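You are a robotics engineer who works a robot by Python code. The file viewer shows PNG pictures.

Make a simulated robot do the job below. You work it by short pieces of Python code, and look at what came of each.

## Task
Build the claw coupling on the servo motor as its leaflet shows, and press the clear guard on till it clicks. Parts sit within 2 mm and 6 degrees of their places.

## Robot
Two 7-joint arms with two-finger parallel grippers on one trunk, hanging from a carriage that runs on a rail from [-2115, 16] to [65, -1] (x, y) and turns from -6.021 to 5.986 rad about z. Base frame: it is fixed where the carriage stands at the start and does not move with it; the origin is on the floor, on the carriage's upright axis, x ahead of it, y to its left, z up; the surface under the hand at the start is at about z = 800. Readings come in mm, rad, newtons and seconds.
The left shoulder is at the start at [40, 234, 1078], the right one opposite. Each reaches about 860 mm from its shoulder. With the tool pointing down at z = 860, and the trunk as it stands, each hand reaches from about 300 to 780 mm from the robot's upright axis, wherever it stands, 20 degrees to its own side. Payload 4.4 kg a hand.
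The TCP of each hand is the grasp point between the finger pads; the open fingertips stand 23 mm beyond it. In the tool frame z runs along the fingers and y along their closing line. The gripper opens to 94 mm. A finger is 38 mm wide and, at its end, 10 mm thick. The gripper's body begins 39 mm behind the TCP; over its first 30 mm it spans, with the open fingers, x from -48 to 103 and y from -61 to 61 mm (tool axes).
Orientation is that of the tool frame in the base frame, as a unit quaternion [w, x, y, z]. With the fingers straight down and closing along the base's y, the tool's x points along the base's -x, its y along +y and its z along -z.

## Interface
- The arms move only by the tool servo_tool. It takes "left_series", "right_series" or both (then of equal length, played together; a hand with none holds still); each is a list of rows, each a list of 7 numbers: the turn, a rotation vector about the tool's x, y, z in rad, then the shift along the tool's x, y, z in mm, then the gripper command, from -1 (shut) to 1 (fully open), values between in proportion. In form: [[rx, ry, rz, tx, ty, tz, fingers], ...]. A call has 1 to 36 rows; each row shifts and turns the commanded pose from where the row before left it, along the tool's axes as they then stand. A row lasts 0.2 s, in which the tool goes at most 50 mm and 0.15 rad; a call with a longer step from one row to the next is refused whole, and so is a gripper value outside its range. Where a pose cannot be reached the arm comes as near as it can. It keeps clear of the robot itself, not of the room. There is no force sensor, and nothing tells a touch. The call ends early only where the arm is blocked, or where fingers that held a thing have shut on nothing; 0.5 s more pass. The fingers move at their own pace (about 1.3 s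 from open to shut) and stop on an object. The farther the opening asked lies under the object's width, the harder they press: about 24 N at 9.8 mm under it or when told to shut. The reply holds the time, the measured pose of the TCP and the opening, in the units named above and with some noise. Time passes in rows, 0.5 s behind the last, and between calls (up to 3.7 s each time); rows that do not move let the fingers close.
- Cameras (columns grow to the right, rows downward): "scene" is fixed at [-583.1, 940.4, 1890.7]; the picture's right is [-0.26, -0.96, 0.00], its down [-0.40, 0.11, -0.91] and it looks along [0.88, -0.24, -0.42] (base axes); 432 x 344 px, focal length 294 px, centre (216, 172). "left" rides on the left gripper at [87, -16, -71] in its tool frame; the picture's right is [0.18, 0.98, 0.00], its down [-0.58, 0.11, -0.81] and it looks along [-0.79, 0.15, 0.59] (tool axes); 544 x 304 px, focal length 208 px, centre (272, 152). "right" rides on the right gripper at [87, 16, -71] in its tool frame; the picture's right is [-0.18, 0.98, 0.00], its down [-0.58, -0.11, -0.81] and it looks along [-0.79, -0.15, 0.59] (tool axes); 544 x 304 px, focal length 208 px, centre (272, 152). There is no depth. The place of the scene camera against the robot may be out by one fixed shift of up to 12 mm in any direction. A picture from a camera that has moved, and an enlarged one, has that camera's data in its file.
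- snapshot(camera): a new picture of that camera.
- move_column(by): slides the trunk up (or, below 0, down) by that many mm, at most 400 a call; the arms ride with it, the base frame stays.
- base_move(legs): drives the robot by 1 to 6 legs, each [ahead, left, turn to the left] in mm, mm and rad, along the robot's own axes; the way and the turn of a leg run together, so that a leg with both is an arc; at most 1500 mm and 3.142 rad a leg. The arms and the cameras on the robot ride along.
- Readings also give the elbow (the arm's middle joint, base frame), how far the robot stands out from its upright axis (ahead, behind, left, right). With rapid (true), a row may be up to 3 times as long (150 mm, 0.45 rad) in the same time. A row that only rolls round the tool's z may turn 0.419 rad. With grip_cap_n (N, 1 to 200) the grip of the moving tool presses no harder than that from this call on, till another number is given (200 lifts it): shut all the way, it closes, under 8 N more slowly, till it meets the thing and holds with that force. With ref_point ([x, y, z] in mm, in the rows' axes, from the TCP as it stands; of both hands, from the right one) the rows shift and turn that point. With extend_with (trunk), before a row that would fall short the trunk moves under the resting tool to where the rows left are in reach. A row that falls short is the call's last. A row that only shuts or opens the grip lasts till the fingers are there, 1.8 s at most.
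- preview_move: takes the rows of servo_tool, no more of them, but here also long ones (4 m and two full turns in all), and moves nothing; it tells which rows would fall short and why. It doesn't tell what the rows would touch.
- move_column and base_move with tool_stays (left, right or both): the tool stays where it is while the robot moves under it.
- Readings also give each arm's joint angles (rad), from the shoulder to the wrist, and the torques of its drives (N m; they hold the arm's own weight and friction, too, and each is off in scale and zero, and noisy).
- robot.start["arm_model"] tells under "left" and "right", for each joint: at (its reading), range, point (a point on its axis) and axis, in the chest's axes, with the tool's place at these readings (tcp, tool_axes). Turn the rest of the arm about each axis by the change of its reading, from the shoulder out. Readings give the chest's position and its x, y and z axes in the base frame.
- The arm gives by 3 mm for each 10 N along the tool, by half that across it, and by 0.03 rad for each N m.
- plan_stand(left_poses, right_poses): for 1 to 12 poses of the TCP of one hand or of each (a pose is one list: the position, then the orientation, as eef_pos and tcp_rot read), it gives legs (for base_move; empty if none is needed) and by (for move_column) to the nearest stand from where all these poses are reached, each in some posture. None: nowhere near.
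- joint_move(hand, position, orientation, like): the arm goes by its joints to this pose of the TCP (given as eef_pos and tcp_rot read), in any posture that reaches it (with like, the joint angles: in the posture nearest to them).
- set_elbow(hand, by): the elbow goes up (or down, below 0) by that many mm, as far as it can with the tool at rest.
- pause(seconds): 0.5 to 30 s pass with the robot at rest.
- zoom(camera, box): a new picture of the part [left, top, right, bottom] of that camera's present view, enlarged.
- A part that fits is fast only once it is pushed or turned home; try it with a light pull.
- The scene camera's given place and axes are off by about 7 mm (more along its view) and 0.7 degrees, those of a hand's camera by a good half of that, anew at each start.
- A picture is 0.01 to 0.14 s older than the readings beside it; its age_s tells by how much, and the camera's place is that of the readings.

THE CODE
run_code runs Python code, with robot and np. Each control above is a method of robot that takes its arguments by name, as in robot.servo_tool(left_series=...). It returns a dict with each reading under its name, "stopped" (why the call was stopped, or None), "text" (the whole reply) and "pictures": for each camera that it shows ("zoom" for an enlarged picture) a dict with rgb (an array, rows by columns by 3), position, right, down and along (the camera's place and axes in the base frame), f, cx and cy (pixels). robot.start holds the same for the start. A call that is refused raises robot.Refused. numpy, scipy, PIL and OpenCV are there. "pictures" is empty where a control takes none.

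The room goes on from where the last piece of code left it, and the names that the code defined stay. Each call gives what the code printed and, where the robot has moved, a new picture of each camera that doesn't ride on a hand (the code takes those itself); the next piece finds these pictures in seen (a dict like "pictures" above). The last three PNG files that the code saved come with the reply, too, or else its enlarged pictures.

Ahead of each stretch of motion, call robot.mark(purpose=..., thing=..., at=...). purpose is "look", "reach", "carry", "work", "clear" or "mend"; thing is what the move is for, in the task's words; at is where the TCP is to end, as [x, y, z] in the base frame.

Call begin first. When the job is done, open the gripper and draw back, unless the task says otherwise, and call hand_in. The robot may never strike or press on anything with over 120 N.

Request:
begin()

```text
The code runs in /workdir/runs/start0.
time: 0.0
left_eef_pos: [506.0, 174.7, 1142.3]
left_tcp_rot: [0.0, 0.0, 1.0, 0.0]
left_opening: 93.9
left_joint angles: [1.791, 0.613, -1.232, 1.656, 1.812, -2.011, 1.129]
left_joint torques: [21.59, -0.19, 8.66, -0.83, 0.12, -0.08, 0.12]
left_elbow: [352.7, 426.5, 1158.4]
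right_eef_pos: [388.9, -225.0, 1176.0]
right_tcp_rot: [0.0, 0.0, 1.0, 0.0]
right_opening: 94.1
right_joint angles: [1.937, 0.848, -1.222, 1.993, -1.049, 2.011, -1.833]
right_joint torques: [14.86, -1.86, 5.66, -3.61, 0.01, 0.14, 0.11]
right_elbow: [286.5, -496.2, 1184.7]
trunk travel left (down, up): [-215.0, 555.0]
robot x, y, heading: [-0.4, 0.8, 0.002]
stands out: [557.0, 94.0, 505.0, 572.0]
chest position: [0.2, 0.6, 1077.2]
chest axes: [[1.0, 0.0, 0.0], [0.0, 1.0, 0.0], [0.0, 0.0, 1.0]]
at 0 s; pictures: scene
```

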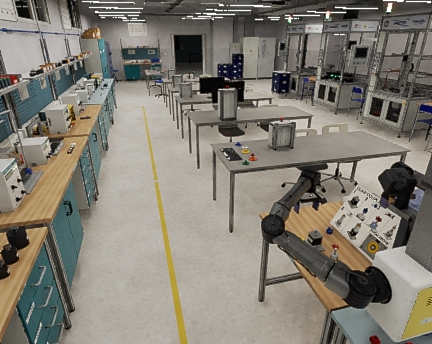

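```python
from PIL import Image
import json
print(robot.start.keys())
print(robot.start['text'])
print(json.dumps(robot.start['arm_model'], default=lambda o: np.array(o).tolist()))
def save(p,name,scale=1):
    im=Image.fromarray(np.asarray(p['rgb']).astype(np.uint8))
    if scale!=1: im=im.resize((int(im.width*scale),int(im.height*scale)),Image.LANCZOS)
    im.save(name)
z=robot.zoom(camera='scene',box=[280,170,432,300])
print(z['text'])
p=z['pictures']['zoom']; print({k:(v if k!='rgb' else v.shape) for k,v in p.items()})
save(p,'s.png',2)
for c in ['left','right']:
    r=robot.snapshot(camera=c); p=r['pictures'][c]; save(p,c+'.png',2)
    print({k:(v if k!='rgb' else v.shape) for k,v in p.items()})
```

```text
dict_keys(['stopped', 'text', 'time', 'left_eef_pos', 'left_tcp_rot', 'left_opening', 'left_joint angles', 'left_joint torques', 'left_elbow', 'right_eef_pos', 'right_tcp_rot', 'right_opening', 'right_joint angles', 'right_joint torques', 'right_elbow', 'trunk travel left (down, up)', 'robot x, y, heading', 'stands out', 'chest position', 'chest axes', 'pictures', 'arm_model'])
time: 0.0
left_eef_pos: [506.0, 174.7, 1142.3]
left_tcp_rot: [0.0, 0.0, 1.0, 0.0]
left_opening: 93.9
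left_joint angles: [1.791, 0.613, -1.232, 1.656, 1.812, -2.011, 1.129]
left_joint torques: [21.59, -0.19, 8.66, -0.83, 0.12, -0.08, 0.12]
left_elbow: [352.7, 426.5, 1158.4]
right_eef_pos: [388.9, -225.0, 1176.0]
right_tcp_rot: [0.0, 0.0, 1.0, 0.0]
right_opening: 94.1
right_joint angles: [1.937, 0.848, -1.222, 1.993, -1.049, 2.011, -1.833]
right_joint torques: [14.86, -1.86, 5.66, -3.61, 0.01, 0.14, 0.11]
right_elbow: [286.5, -496.2, 1184.7]
trunk travel left (down, up): [-215.0, 555.0]
robot x, y, heading: [-0.4, 0.8, 0.002]
stands out: [557.0, 94.0, 505.0, 572.0]
chest position: [0.2, 0.6, 1077.2]
chest axes: [[1.0, 0.0, 0.0], [0.0, 1.0, 0.0], [0.0, 0.0, 1.0]]
{"left": {"at": [1.79088, 0.61296, -1.23273, 1.65649, 1.81165, -2.0101, 1.1287], "range": [[-1.15192, 2.96706], [-0.40143, 2.56563], [-2.56563, 2.56563], [0.03491, 2.51327], [-2.86234, 2.86234], [-2.00713, 2.00713], [-3.00197, 3.00197]], "point": [[40.0, 161.4, 0.0], [40.0, 234.3, 0.0], [129.7, 299.0, 20.1], [353.2, 425.7, 80.7], [419.7, 356.3, 131.7], [505.4, 175.3, 225.8], [505.4, 175.3, 170.8]], "axis": [[0.0, -1.0, 0.0], [-0.2183, 0.0, 0.9759], [-0.7982, -0.5753, -0.1785], [0.3921, -0.2712, -0.879], [-0.3873, 0.8181, -0.4252], [-0.9039, -0.4278, 0.0001], [0.0001, 0.0, 1.0]], "slides": [false, false, false, false, false, false, false], "tcp": [505.3, 175.3, 63.8], "tool_axes": [[-1.0, 0.0, 0.0001], [0.0, 1.0, 0.0], [-0.0001, 0.0, -1.0]]}, "right": {"at": [1.93766, 0.84771, -1.22086, 1.99334, -1.04894, 2.00992, -1.83242], "range": [[-1.15192, 2.96706], [-0.40143, 2.56563], [-2.56563, 2.56563], [0.03491, 2.51327], [-2.86234, 2.86234], [-2.00713, 2.00713], [-3.00197, 3.00197]], "point": [[40.0, -161.4, 0.0], [40.0, -234.4, 0.0], [109.4, -318.6, 26.7], [288.0, -495.7, 106.8], [336.9, -418.0, 165.2], [388.7, -224.5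, 259.2], [388.7, -224.5, 204.2]], "axis": [[0.0, -1.0, 0.0], [0.3587, 0.0, -0.9334], [0.6177, -0.7498, 0.2374], [-0.5769, -0.2268, 0.7847], [0.2342, 0.8744, 0.4249], [-0.9659, 0.2587, -0.0001], [0.0001, -0.0003, -1.0]], "slides": [false, false, false, false, false, false, false], "tcp": [388.7, -224.5, 97.2], "tool_axes": [[-1.0, 0.0001, -0.0001], [0.0001, 1.0, -0.0003], [0.0001, -0.0003, -1.0]]}}
2.65 times; it has an f, cx and cy of its own
{'position': array([-583.1,  940.4, 1890.7]), 'right': array([-0.264 , -0.9645,  0.    ]), 'down': array([-0.4021,  0.11  , -0.909 ]), 'along': array([ 0.8767, -0.2399, -0.4168]), 'f': 778.8, 'cx': -139.6, 'cy': 5.3, 'age_s': 0.101, 'rgb': (344, 432, 3)}
{'position': array([ 419.1,  160. , 1212.9]), 'right': array([-0.1849,  0.9827,  0.0021]), 'down': array([0.5825, 0.108 , 0.8056]), 'along': array([ 0.7915,  0.1502, -0.5924]), 'f': 207.6, 'cx': 272.0, 'cy': 152.0, 'age_s': 0.123, 'rgb': (304, 544, 3)}
{'position': array([ 303.4, -208. , 1247. ]), 'right': array([ 1.834e-01,  9.831e-01, -9.000e-04]), 'down': array([ 0.581 , -0.1077,  0.8068]), 'along': array([ 0.7929, -0.1484, -0.5909]), 'f': 207.6, 'cx': 272.0, 'cy': 152.0, 'age_s': 0.111, 'rgb': (304, 544, 3)}
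at 0 s; pictures: s.png, left.png, right.png
```

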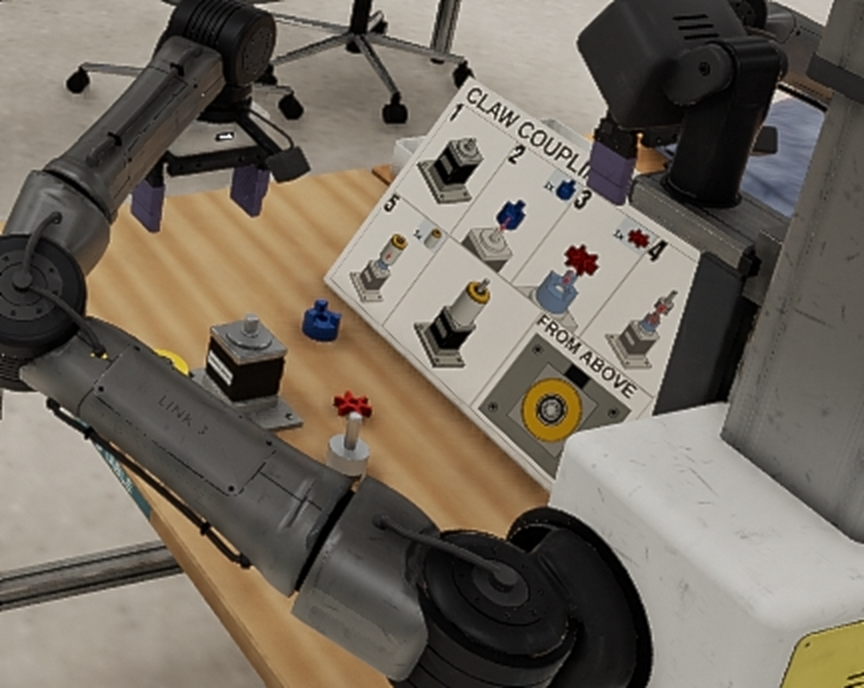

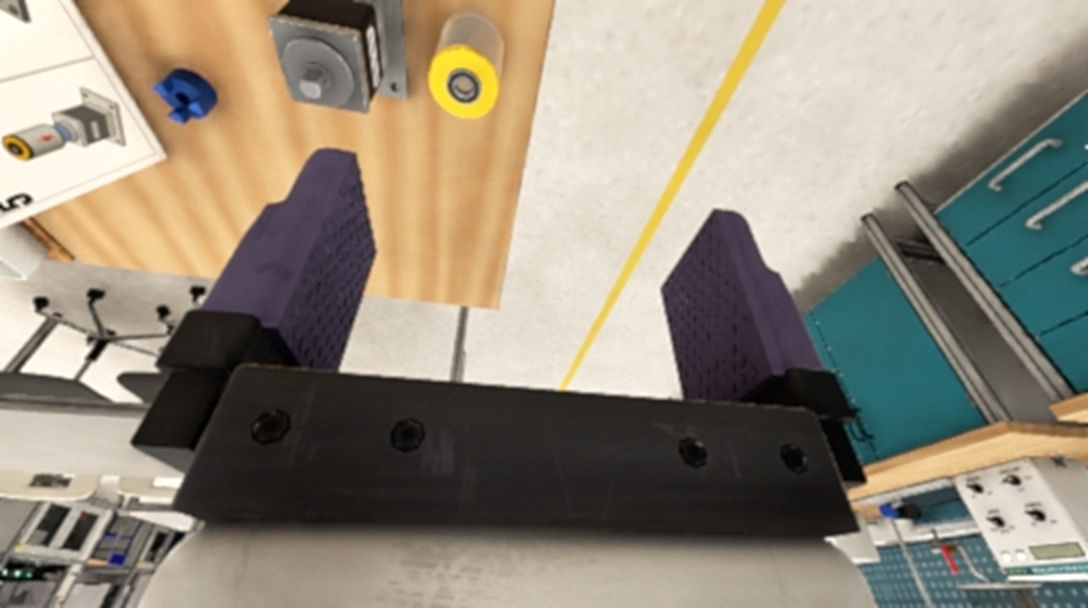

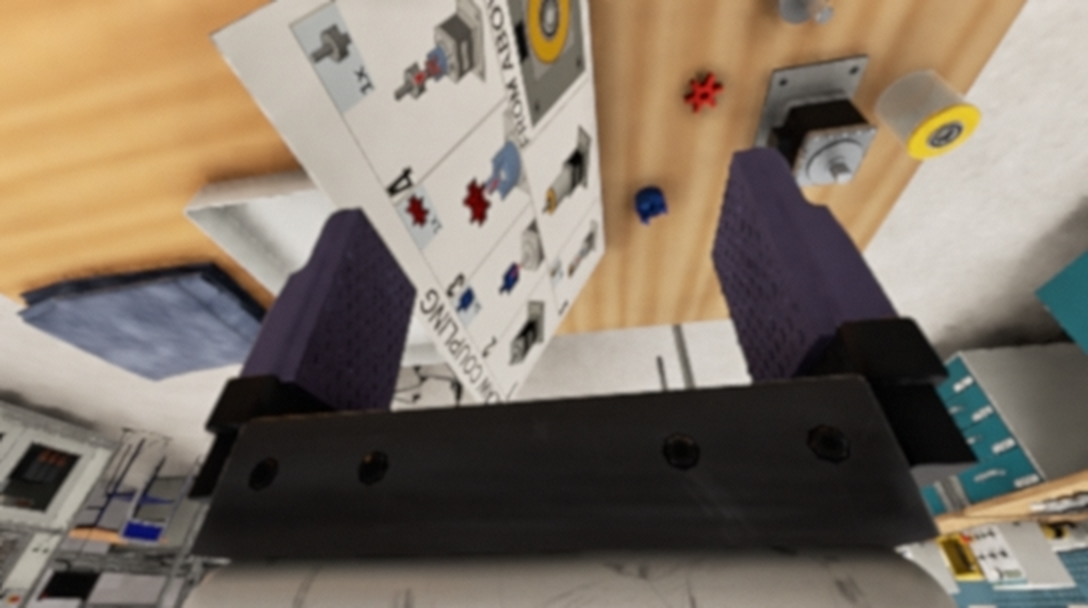

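```python
def zm(cam,box,name=None,scale=2):
    z=robot.zoom(camera=cam,box=[float(b) for b in box]); p=z['pictures']['zoom']
    if name: save(p,name,scale)
    return p
a=zm('scene',[330,175,402,232],'a.png',3)
b=zm('scene',[345,210,417,267],'b.png',3)
c=zm('scene',[290,212,362,269],'c.png',3)
```

```text
at 0 s; pictures: a.png, b.png, c.png
```

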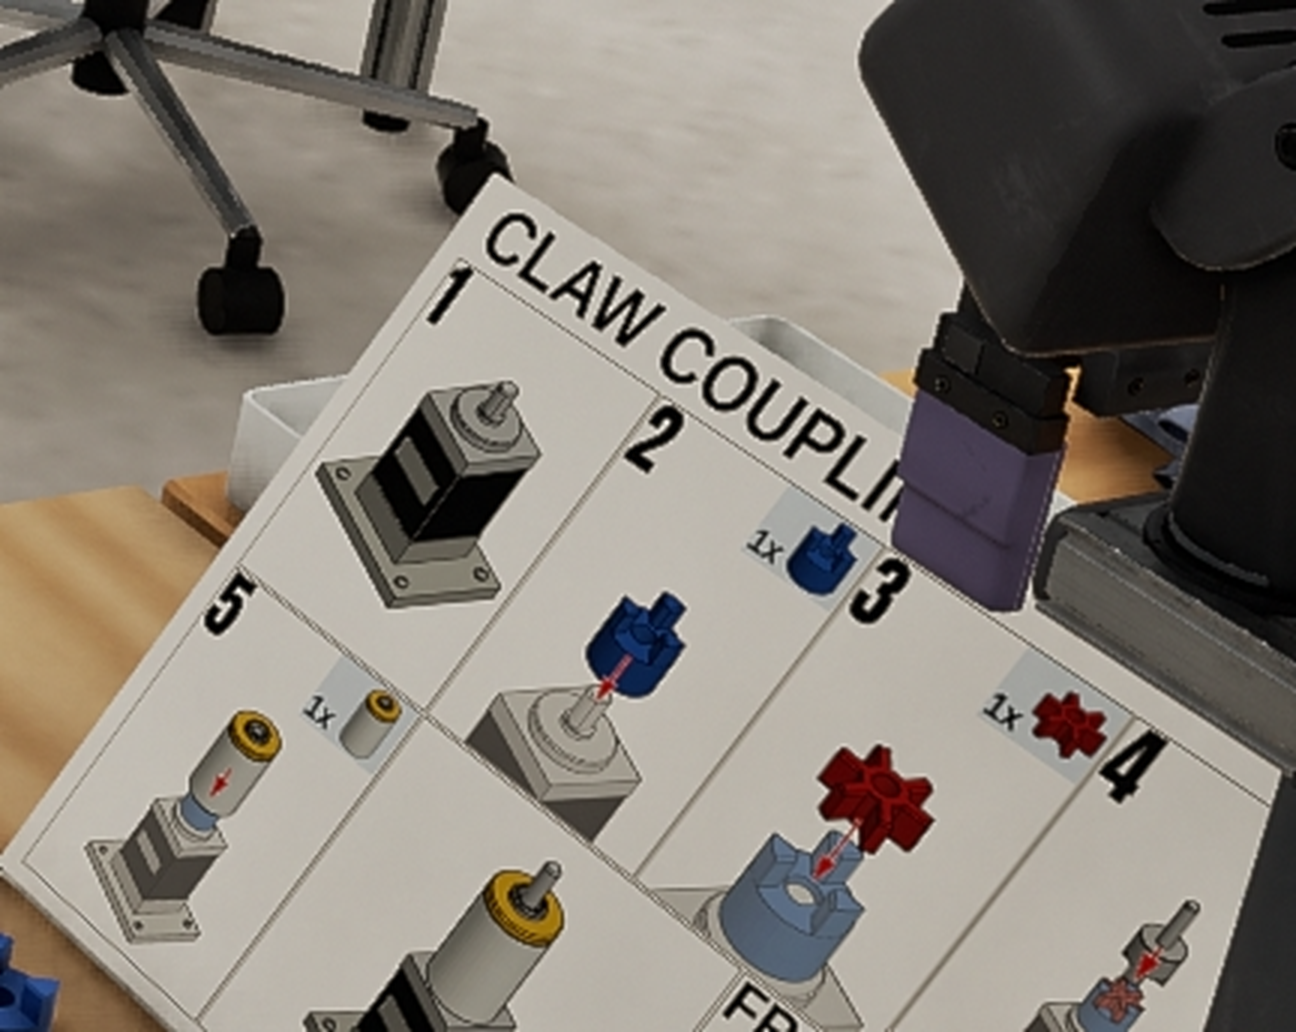

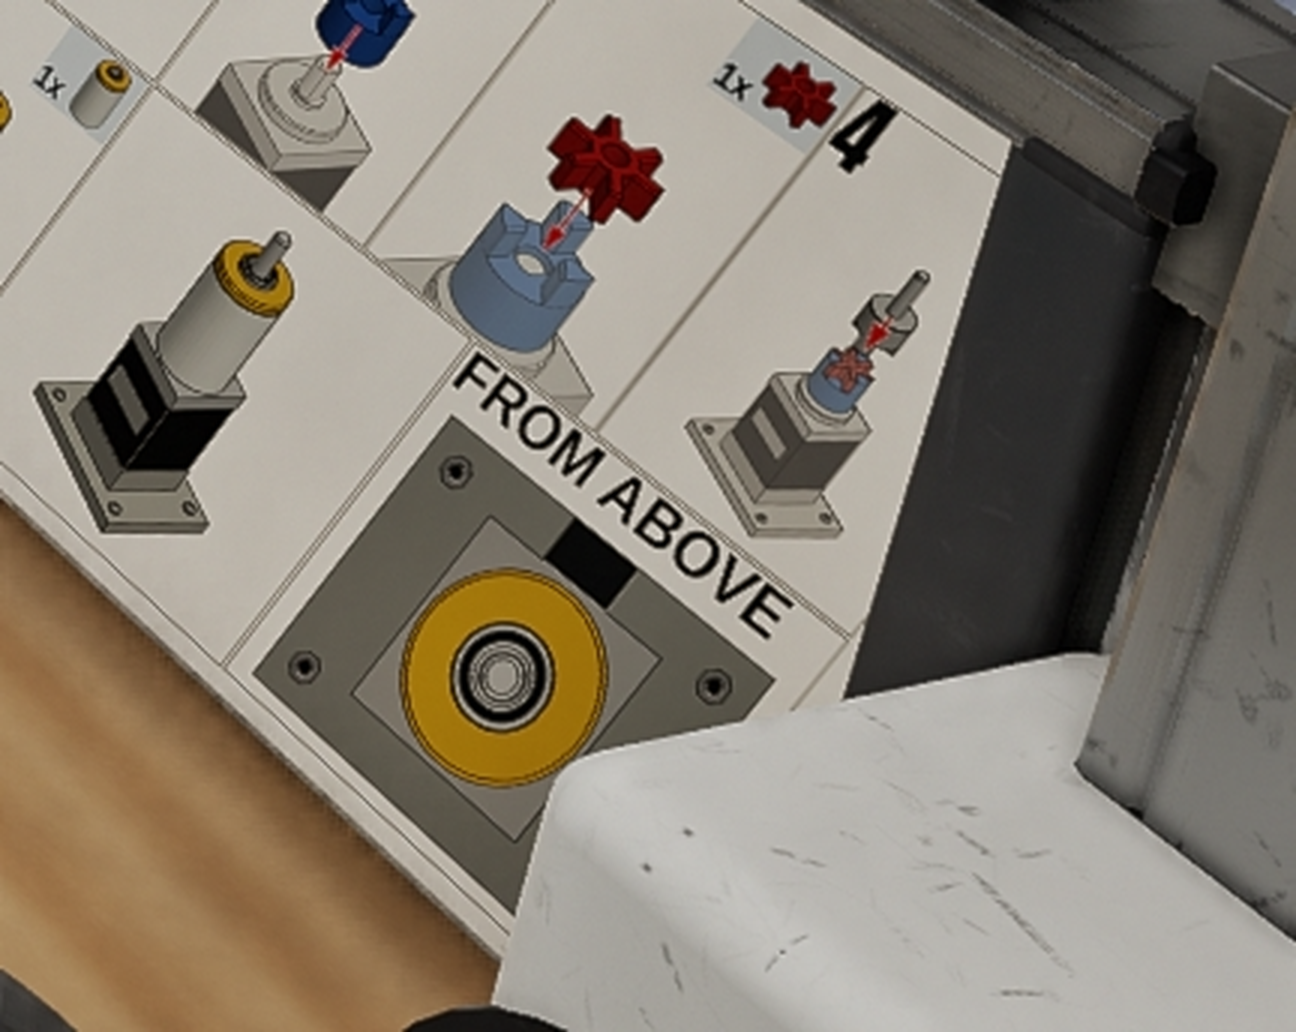

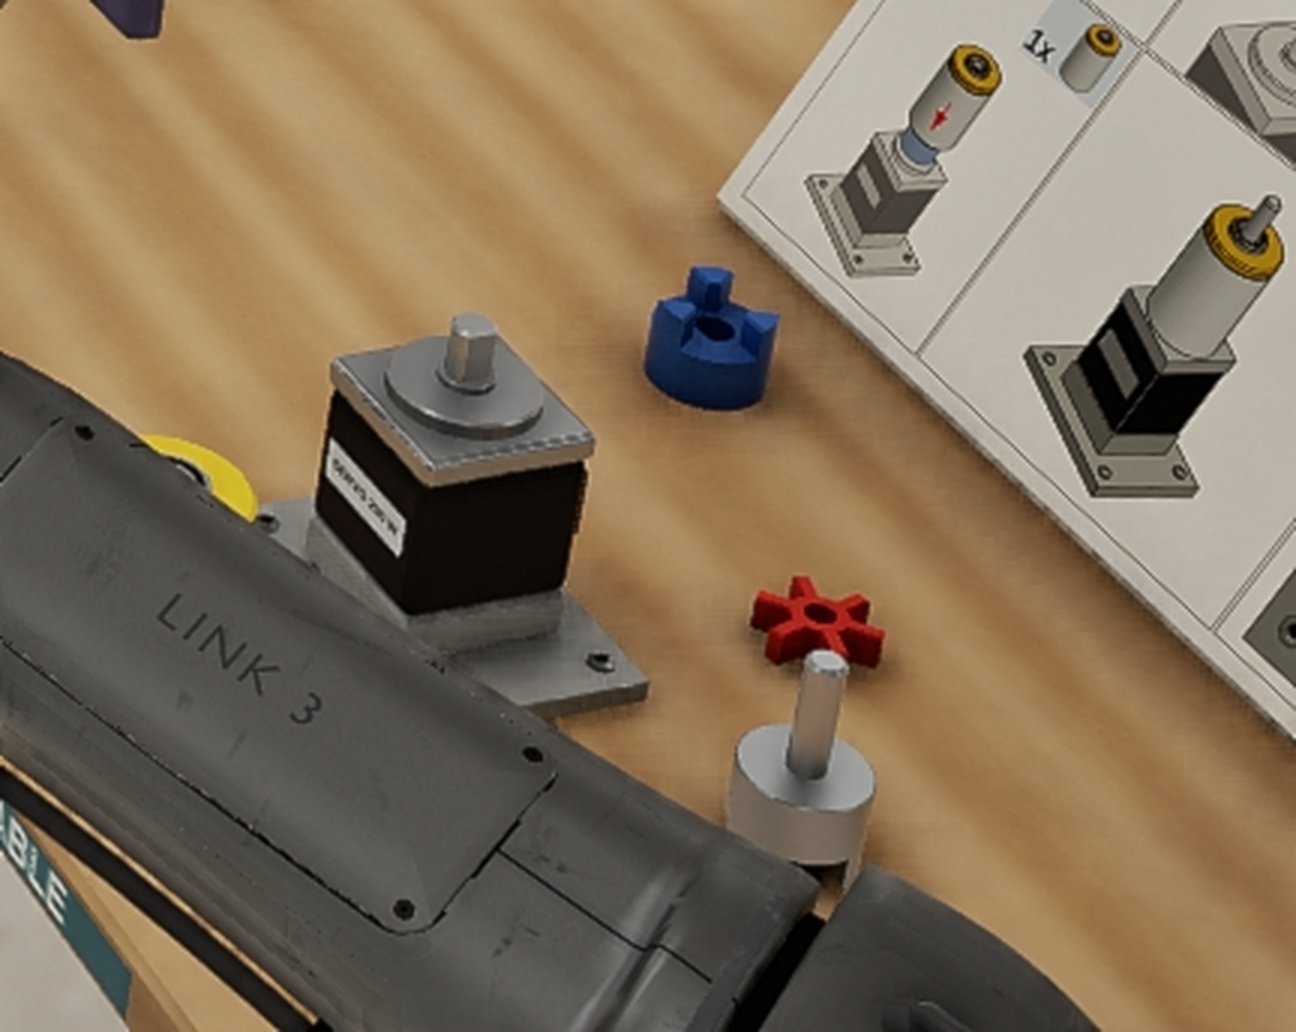

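```python
L_m=zm('left',[115,5,206,56],'a.png',2.5)
L_b=zm('left',[50,22,141,73],'b.png',2.5)
L_g=zm('left',[180,2,285,61],'c.png',2.5)
```

```text
at 0 s; pictures: a.png, b.png, c.png
```

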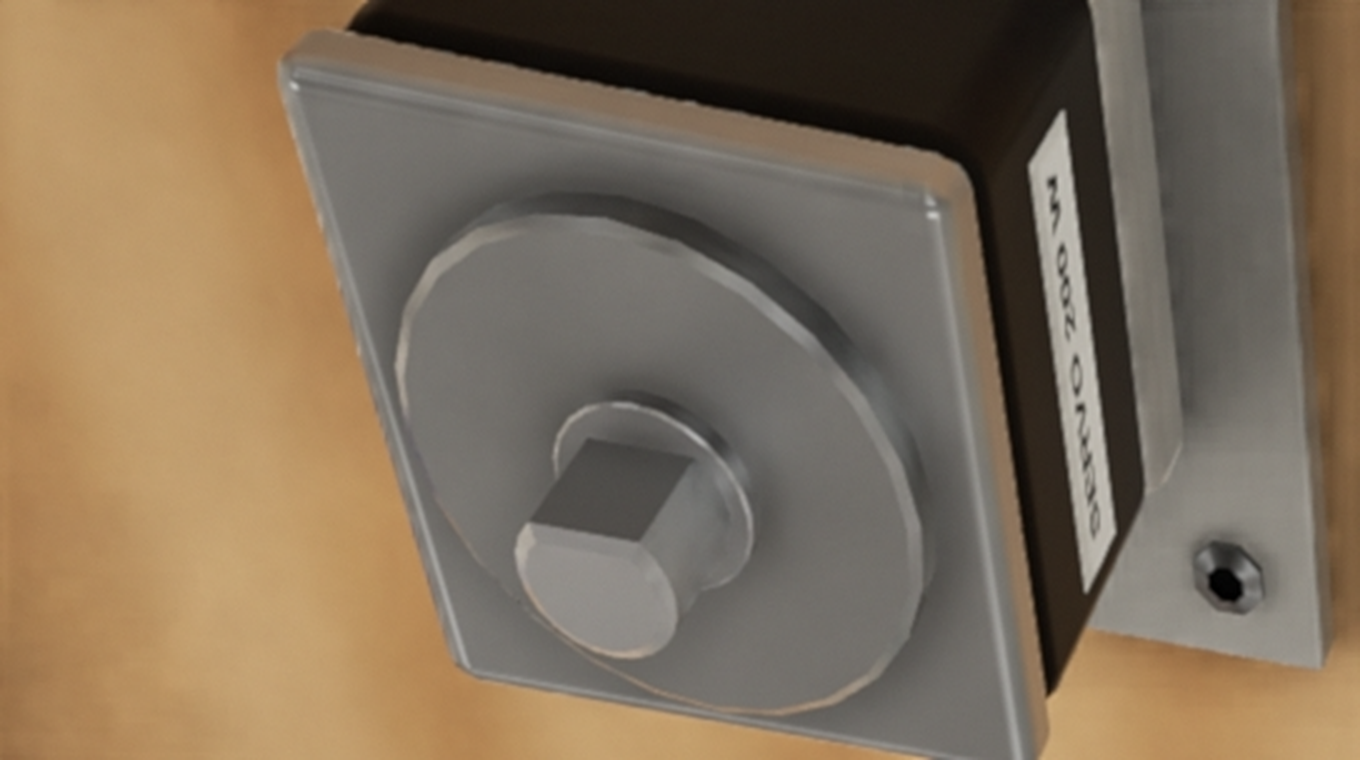

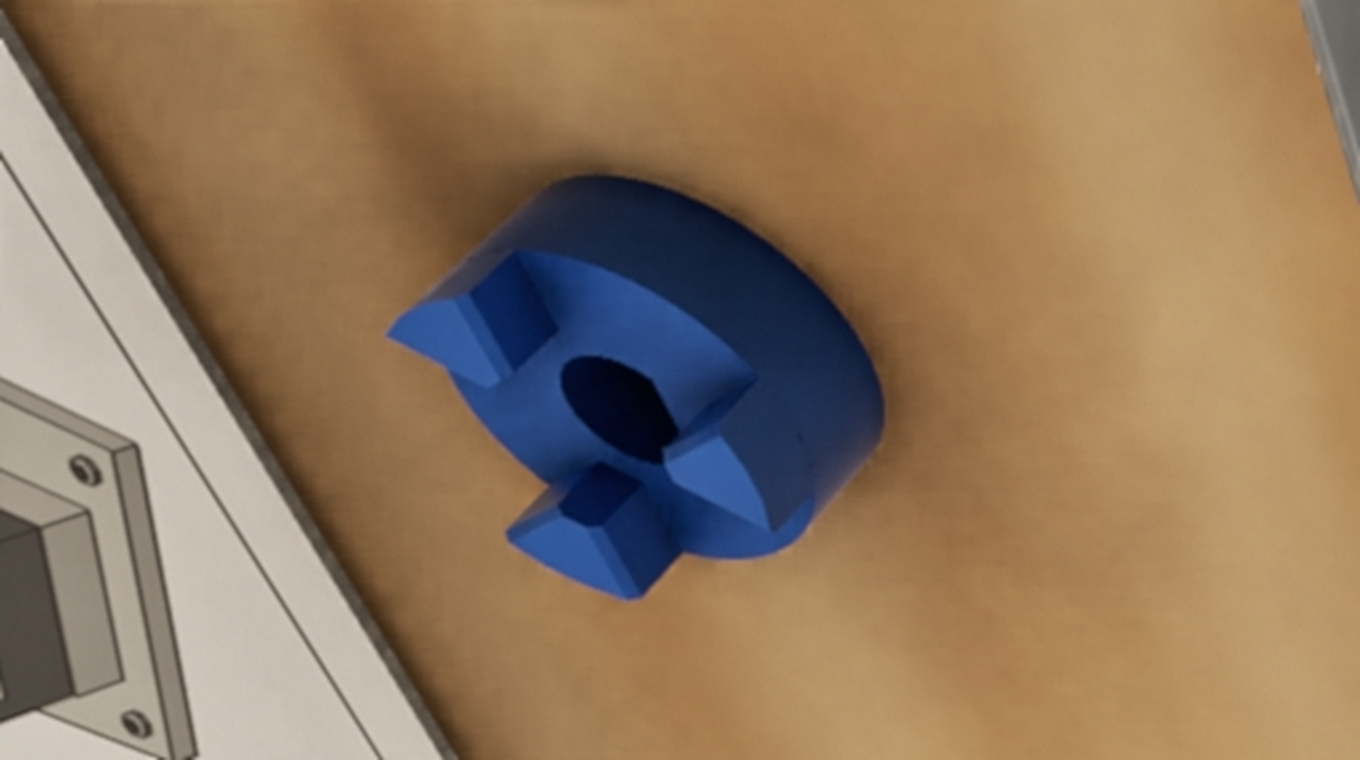

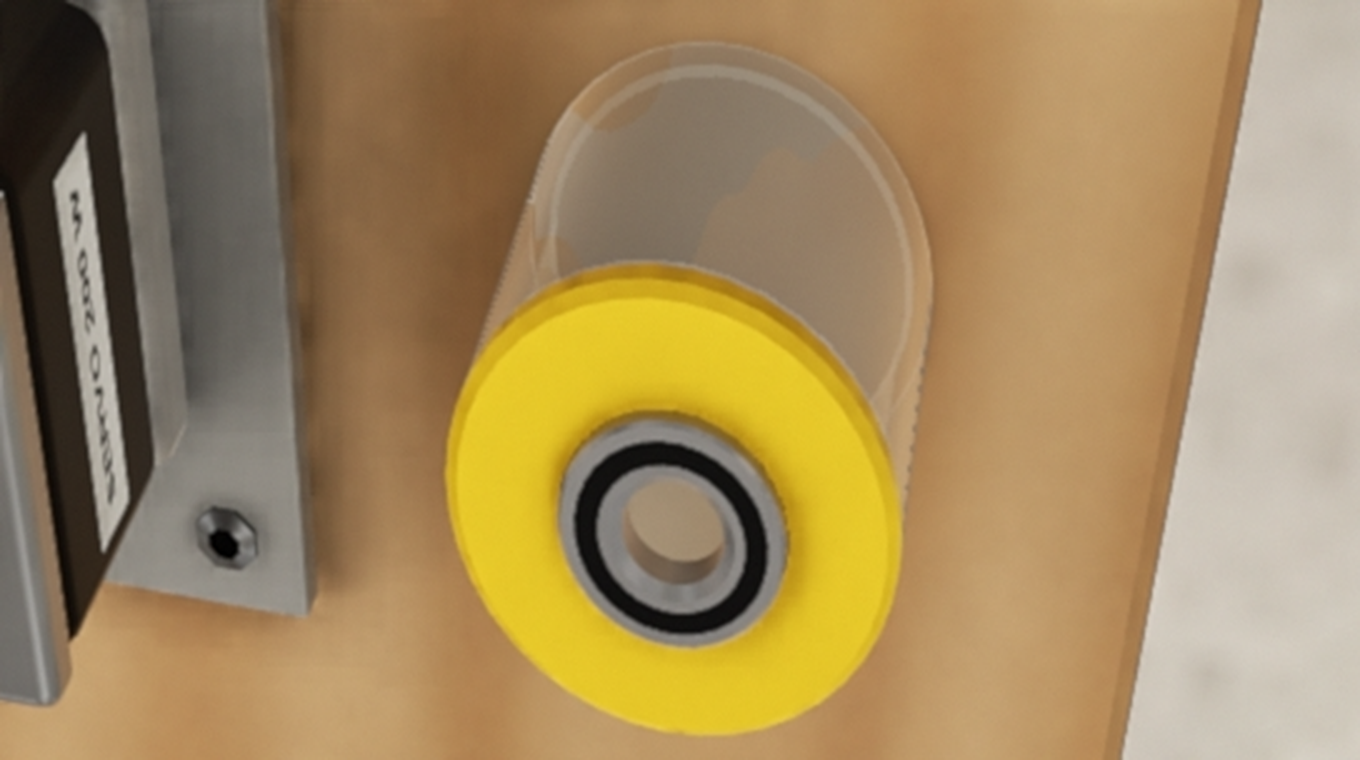

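```python
R_m=zm('right',[370,45,461,96],'a.png',2.5)
R_b=zm('right',[280,77,371,128],'b.png',2.5)
R_s=zm('right',[325,0,435,62],'c.png',2.5)
```

```text
at 0 s; pictures: a.png, b.png, c.png
```

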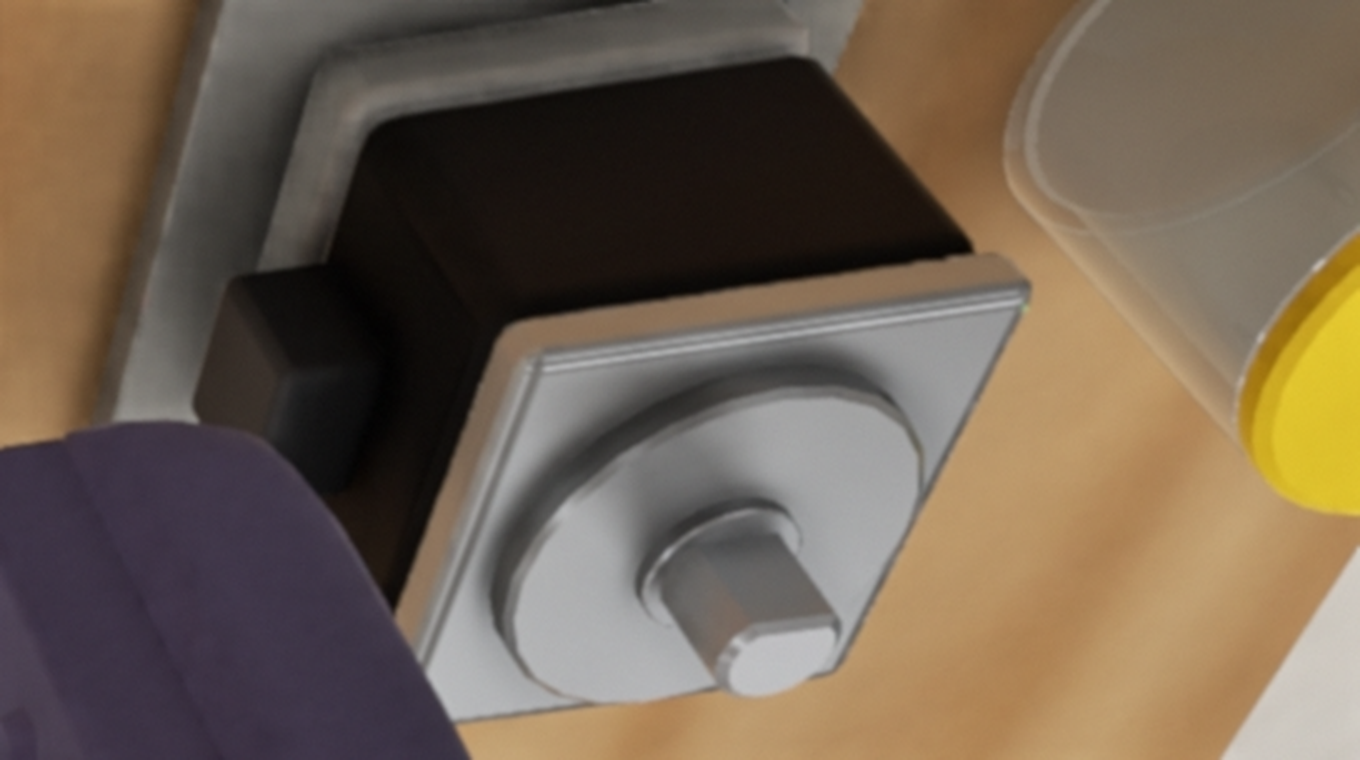

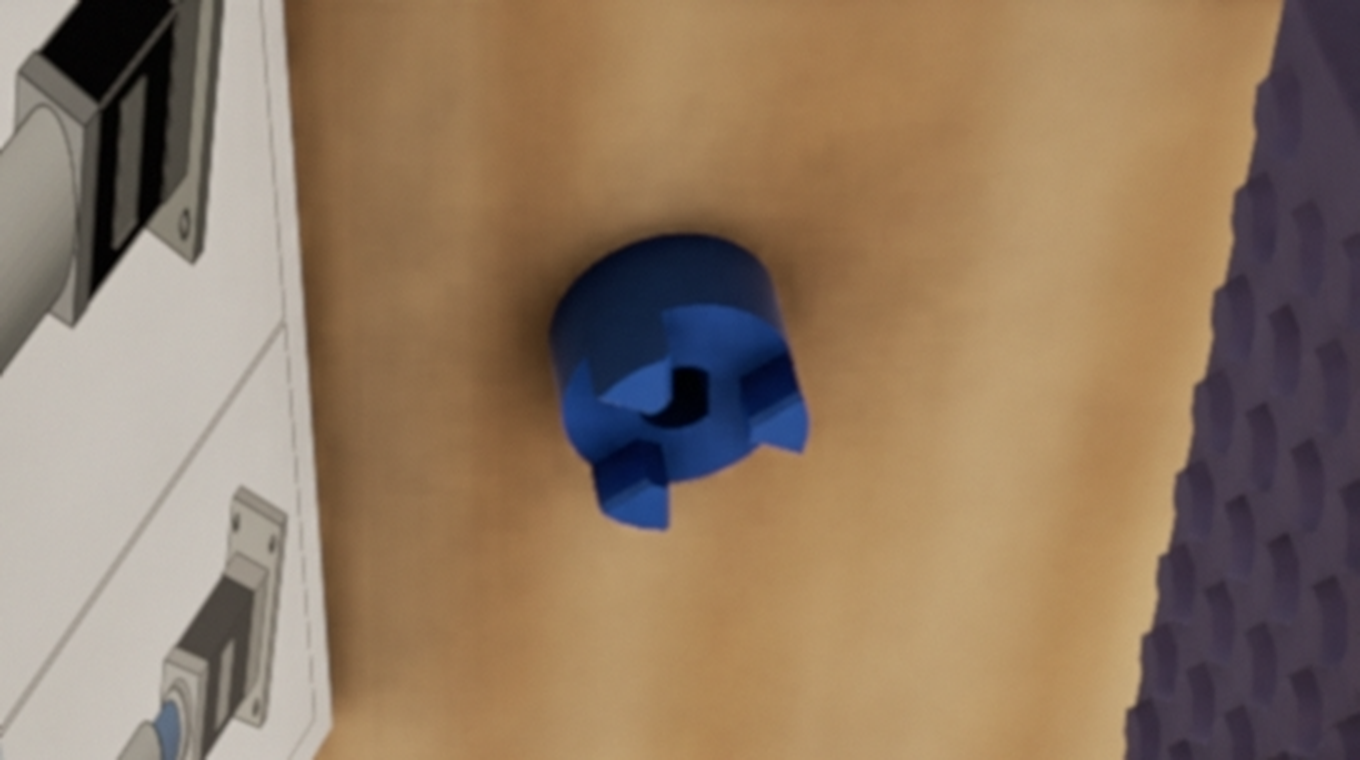

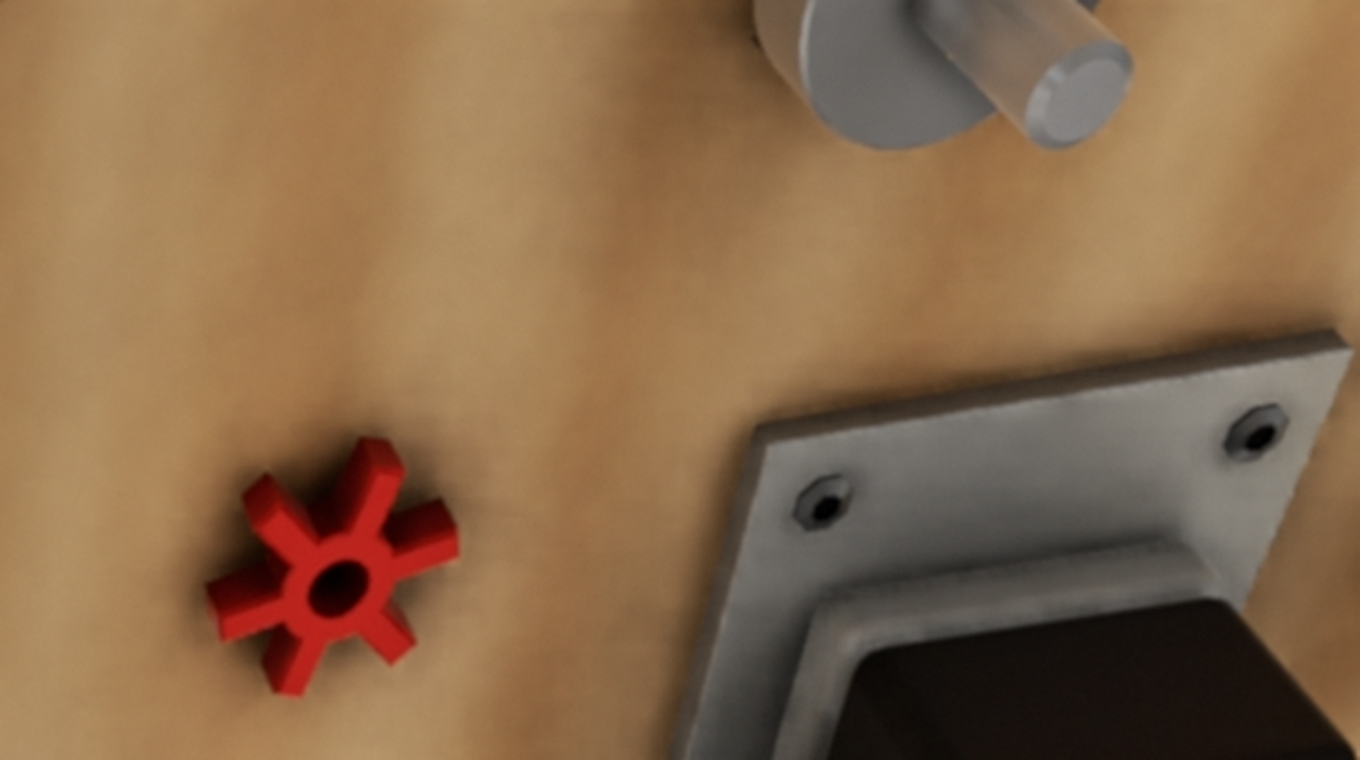

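```python
from scipy.spatial.transform import Rotation as Rot
from scipy.optimize import least_squares
import cv2
np.set_printoptions(precision=2,suppress=True)
def ray(p,u,v,s=1):
    u=u/s; v=v/s
    d=np.array(p['along'])+np.array(p['right'])*(u-p['cx'])/p['f']+np.array(p['down'])*(v-p['cy'])/p['f']
    return np.array(p['position'],float), d/np.linalg.norm(d)
def onz(p,u,v,z,s=1):
    o,d=ray(p,u,v,s); return o+d*(z-o[2])/d[2]
def tri(rs):
    A=np.zeros((3,3));b=np.zeros(3)
    for o,d in rs:
        M=np.eye(3)-np.outer(d,d);A+=M;b+=M@o
    x=np.linalg.solve(A,b)
    return x,[round(float(np.linalg.norm(np.cross(x-o,d))),2) for o,d in rs]
def proj(p,X):
    X=np.atleast_2d(X)-np.array(p['position'])
    z=X@np.array(p['along'])
    return np.stack([p['cx']+p['f']*(X@np.array(p['right']))/z,p['cy']+p['f']*(X@np.array(p['down']))/z],1)
S_c=c
print('shaft top',tri([ray(L_m,596,588,2.5),ray(R_m,780,657,2.5)]),tri([ray(L_m,596,588,2.5),ray(R_m,780,657,2.5),ray(S_c,474,325,3)]))
print('corner',tri([ray(L_m,292,80,2.5),ray(R_m,533,362,2.5)]),tri([ray(L_m,935,205,2.5),ray(R_m,1025,300,2.5)]))
print('blue bore',tri([ray(L_b,625,410,2.5),ray(R_b,675,397,2.5)]),tri([ray(L_b,625,410,2.5),ray(R_b,675,397,2.5),ray(S_c,712,330,3)]))
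print('spider',tri([ray(R_s,339,588,2.5),ray(S_c,820,613,3)]), onz(R_s,339,588,812,2.5))
print('steel top',tri([ray(R_s,1082,98,2.5),ray(S_c,827,662,3)]))
print('guard bottom',onz(L_g,730,255,800,2.5))
for z in [860,870,880]: print(onz(L_g,675,530,z,2.5))
print({k:v for k,v in L_m.items() if k!='rgb'})
```

```text
shaft top (array([594.31,  25.17, 919.15]), [2.3, 2.3]) (array([597.65,  27.42, 907.97]), [5.74, 7.6, 9.29])
corner (array([566.22,  -2.49, 891.15]), [1.67, 1.67]) (array([566.4 ,  53.46, 892.5 ]), [2.41, 2.41])
blue bore (array([ 682.39, -138.05,  824.17]), [2.51, 2.51]) (array([ 687.31, -138.54,  811.83]), [5.99, 7.25, 9.25])
spider (array([554.61, -82.3 , 799.91]), [5.36, 5.36]) [553.54 -83.34 812.  ]
steel top (array([470.28, -12.38, 861.47]), [5.16, 5.16])
guard bottom [591.23 127.6  800.  ]
[600.36 126.88 860.  ]
[595.22 127.82 870.  ]
[590.09 128.76 880.  ]
{'position': array([ 419.1,  160. , 1212.9]), 'right': array([-0.18,  0.98,  0.  ]), 'down': array([0.58, 0.11, 0.81]), 'along': array([ 0.79,  0.15, -0.59]), 'f': 1237.2, 'cx': 936.6, 'cy': 876.2, 'age_s': 0.123}
at 0 s; pictures: none, as the robot has not moved
```

```python
from PIL import ImageDraw
def rect(p,cx,cy,z,half=30,res=10,grid=10):
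    # top view: image right = -y, image up = +x
    n=int(2*half*res)
    j,i=np.meshgrid(np.arange(n)+.5,np.arange(n)+.5)
    X=np.stack([cx+half-i/res,cy+half-j/res,np.full(i.shape,float(z))],-1).reshape(-1,3)
    uv=proj(p,X).reshape(n,n,2).astype(np.float32)-0.5
    im=cv2.remap(np.asarray(p['rgb']).astype(np.uint8),uv[...,0],uv[...,1],cv2.INTER_CUBIC)
    return im
def gam(im,g=0.6): return (255*(im/255.)**g).astype(np.uint8)
Image.fromarray(np.hstack([rect(L_m,594,27,919,35),rect(R_m,594,25,919,35)])).save('a.png')
Image.fromarray(gam(np.hstack([rect(L_b,682,-138,824,35),rect(R_b,682,-138,824,35)]))).save('b.png')
Image.fromarray(np.hstack([rect(R_s,553,-83,812,35),rect(L_g,592,128,875,35)])).save('c.png')
r=robot.snapshot(camera='right'); print(r['text']); print(r.keys()); R0=r['pictures']['right']
L0=robot.snapshot(camera='left')['pictures']['left']
print('leaflet bottom',onz(R0,603,252,800,2),onz(R0,591,0,800,2),onz(L0,166,156,800,2),onz(L0,70,0,800,2))
print('leaflet top', tri([ray(R0,490,415,2),ray(a,497,175,3)]))
```

```text
taken
dict_keys(['stopped', 'text', 'taken', 'pictures'])
leaflet bottom [ 785.36 -204.91  800.  ] [ 450.27 -192.21  800.  ] [ 771.45 -206.75  800.  ] [ 619.89 -206.23  800.  ]
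leaflet top (array([ 784.44, -365.49, 1046.15]), [5.55, 5.55])
at 0 s; pictures: a.png, b.png, c.png
```

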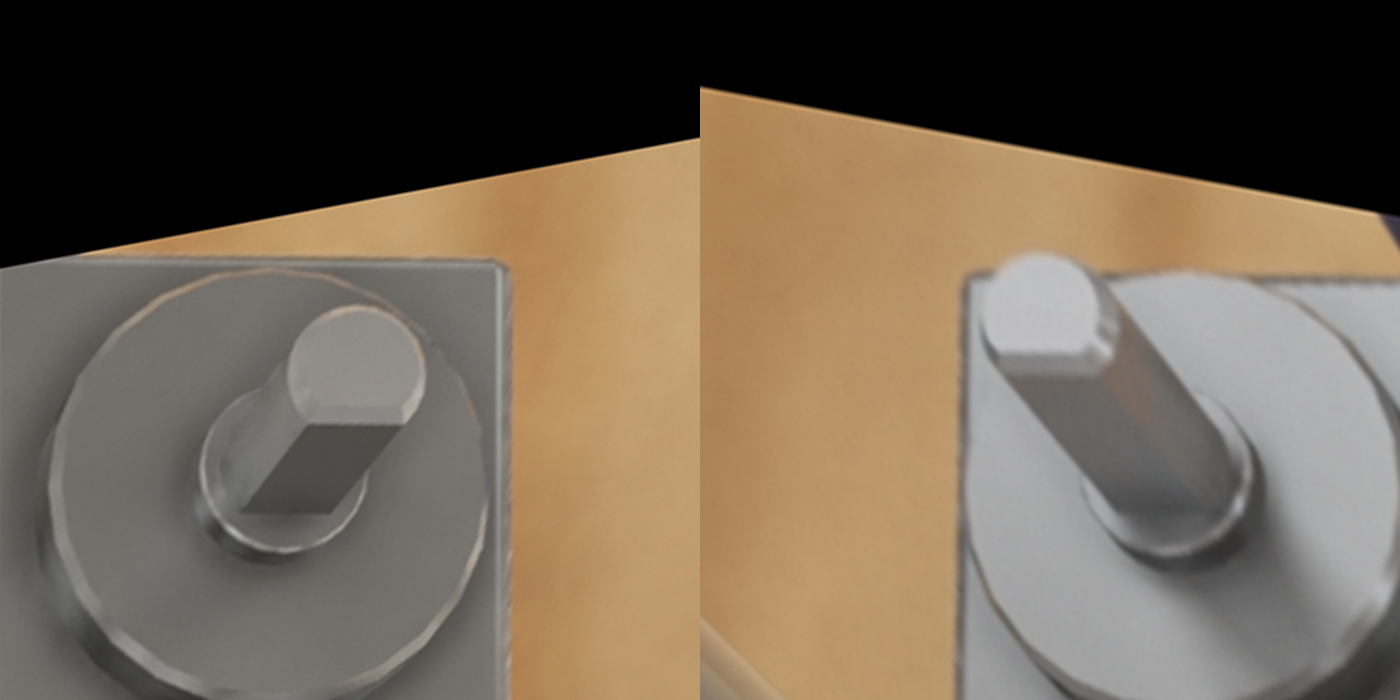

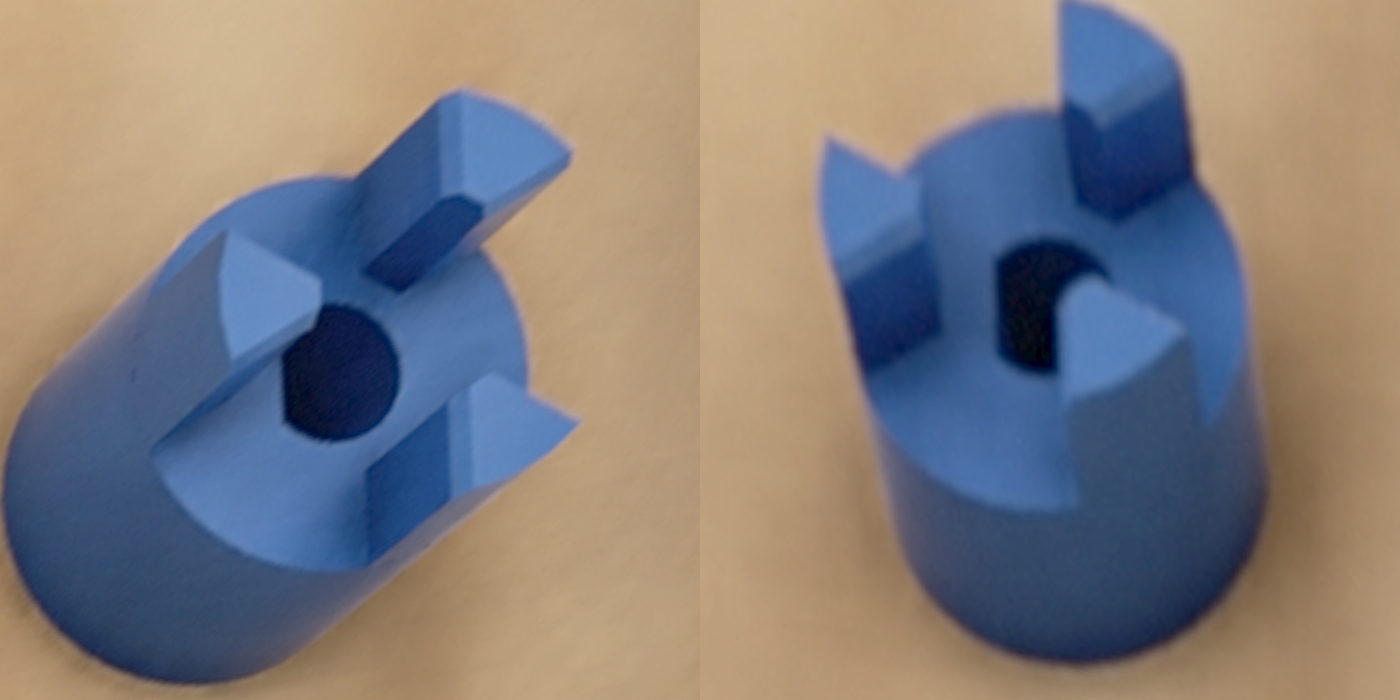

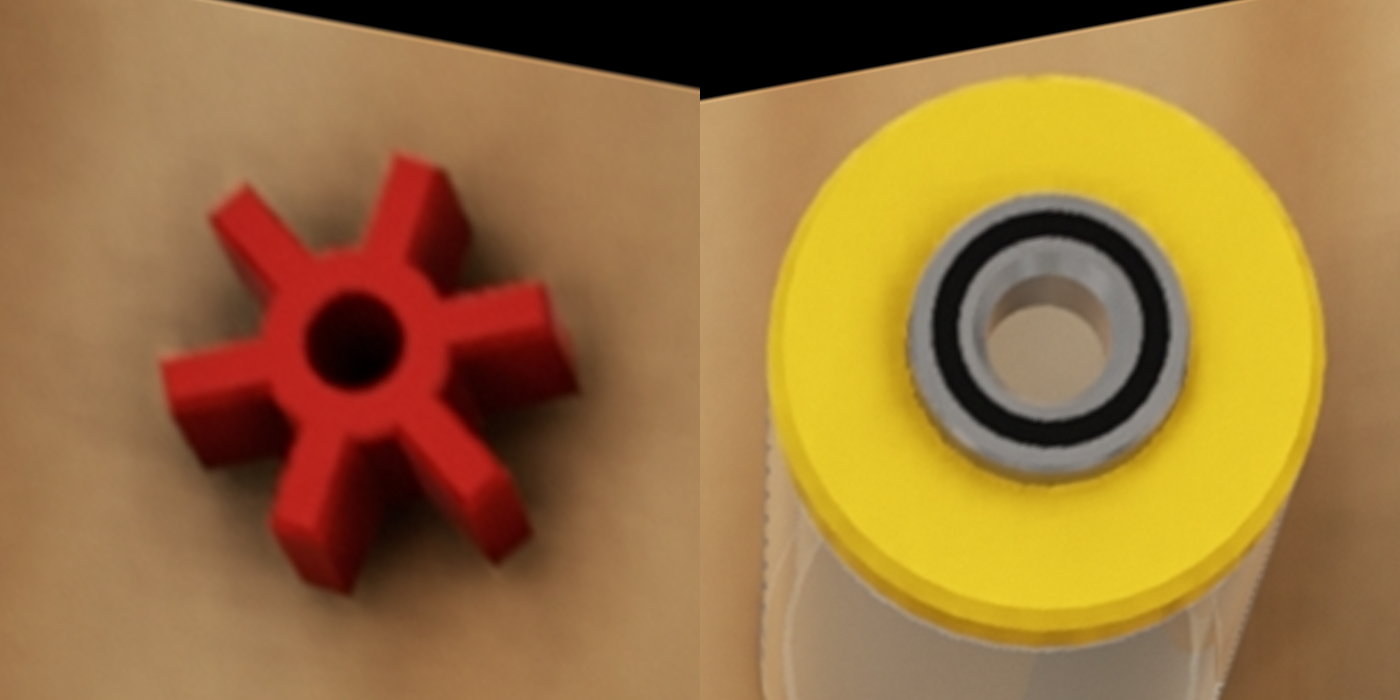

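```python
print('leaflet top near corner',onz(R0,212,35,1050,2), onz(R0,490,415,1050,2))
def Ryaw(psi):  # tool down, camera looking along azimuth psi (deg)
    return Rot.from_euler('z',psi,degrees=True)*Rot.from_quat([0,1,0,0])
def q2R(q): return Rot.from_quat([q[1],q[2],q[3],q[0]])
def R2q(R): x,y,z,w=R.as_quat(); return [float(w),float(x),float(y),float(z)]
def rows_from(p0,R0_,poses):
    rows=[];p=np.array(p0,float);R=R0_
    for (p1,R1,g) in poses:
        rows.append([*map(float,(R.inv()*R1).as_rotvec()),*map(float,R.inv().apply(np.array(p1)-p)),float(g)])
        p=np.array(p1,float);R=R1
    return rows
st=robot.start
p0=np.array(st['right_eef_pos']);Rr=q2R(st['right_tcp_rot'])
seq=[([682,-138,900],Ryaw(-88),1),([682,-138,827],Ryaw(-88),1),([682,-138,960],Ryaw(-88),1),([594,25,970],Ryaw(0),1),([594,25,925],Ryaw(0),1),([553,-83,970],Ryaw(10),1),([553,-83,826],Ryaw(10),1),([470,-12,970],Ryaw(0),1),([470,-12,840],Ryaw(0),1),([592,128,1000],Ryaw(0),1),([592,128,860],Ryaw(0),1),([594,25,1080],Ryaw(0),1)]
r=robot.preview_move(right_series=rows_from(p0,Rr,seq)); print(r)
print(robot.plan_stand(right_poses=[list(map(float,s[0]))+R2q(s[1]) for s in seq]))
print(robot.plan_stand(left_poses=[list(map(float,s[0]))+R2q(s[1]) for s in seq]))
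```

```text
leaflet top near corner [ 351.16 -361.07 1050.  ] [ 788.88 -368.21 1050.  ]
{'stopped': None, 'text': 'every row is in reach', 'every row is in reach': '', 'pictures': {}}
{'stopped': None, 'text': 'legs: [[62.0, -0.5, 0.0], [0.0, 0.0, 0.262]]\nby: 0.0', 'legs': [[62.0, -0.5, 0.0], [0.0, 0.0, 0.262]], 'by': 0.0, 'pictures': {}}
{'stopped': None, 'text': 'legs: [[62.0, -0.5, 0.0], [0.0, 0.0, -0.524]]\nby: 0.0', 'legs': [[62.0, -0.5, 0.0], [0.0, 0.0, -0.524]], 'by': 0.0, 'pictures': {}}
at 0 s; pictures: scene
```

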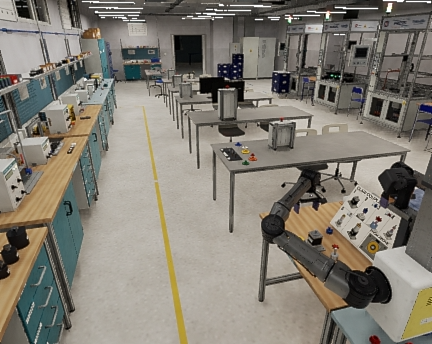

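```python
t=zm('right',[135,0,255,67]); Image.fromarray(t['rgb']).rotate(180).resize((1360,760),Image.LANCZOS).save('a.png')
S_h=zm('scene',[322,240,350,264],'b.png',2.5)
t=zm('scene',[240,150,432,344],'c.png',2.5)
print(S_h['f'],S_h['rgb'].shape)
```

```text
4218.3 (344, 432, 3)
at 0 s; pictures: a.png, b.png, c.png
```

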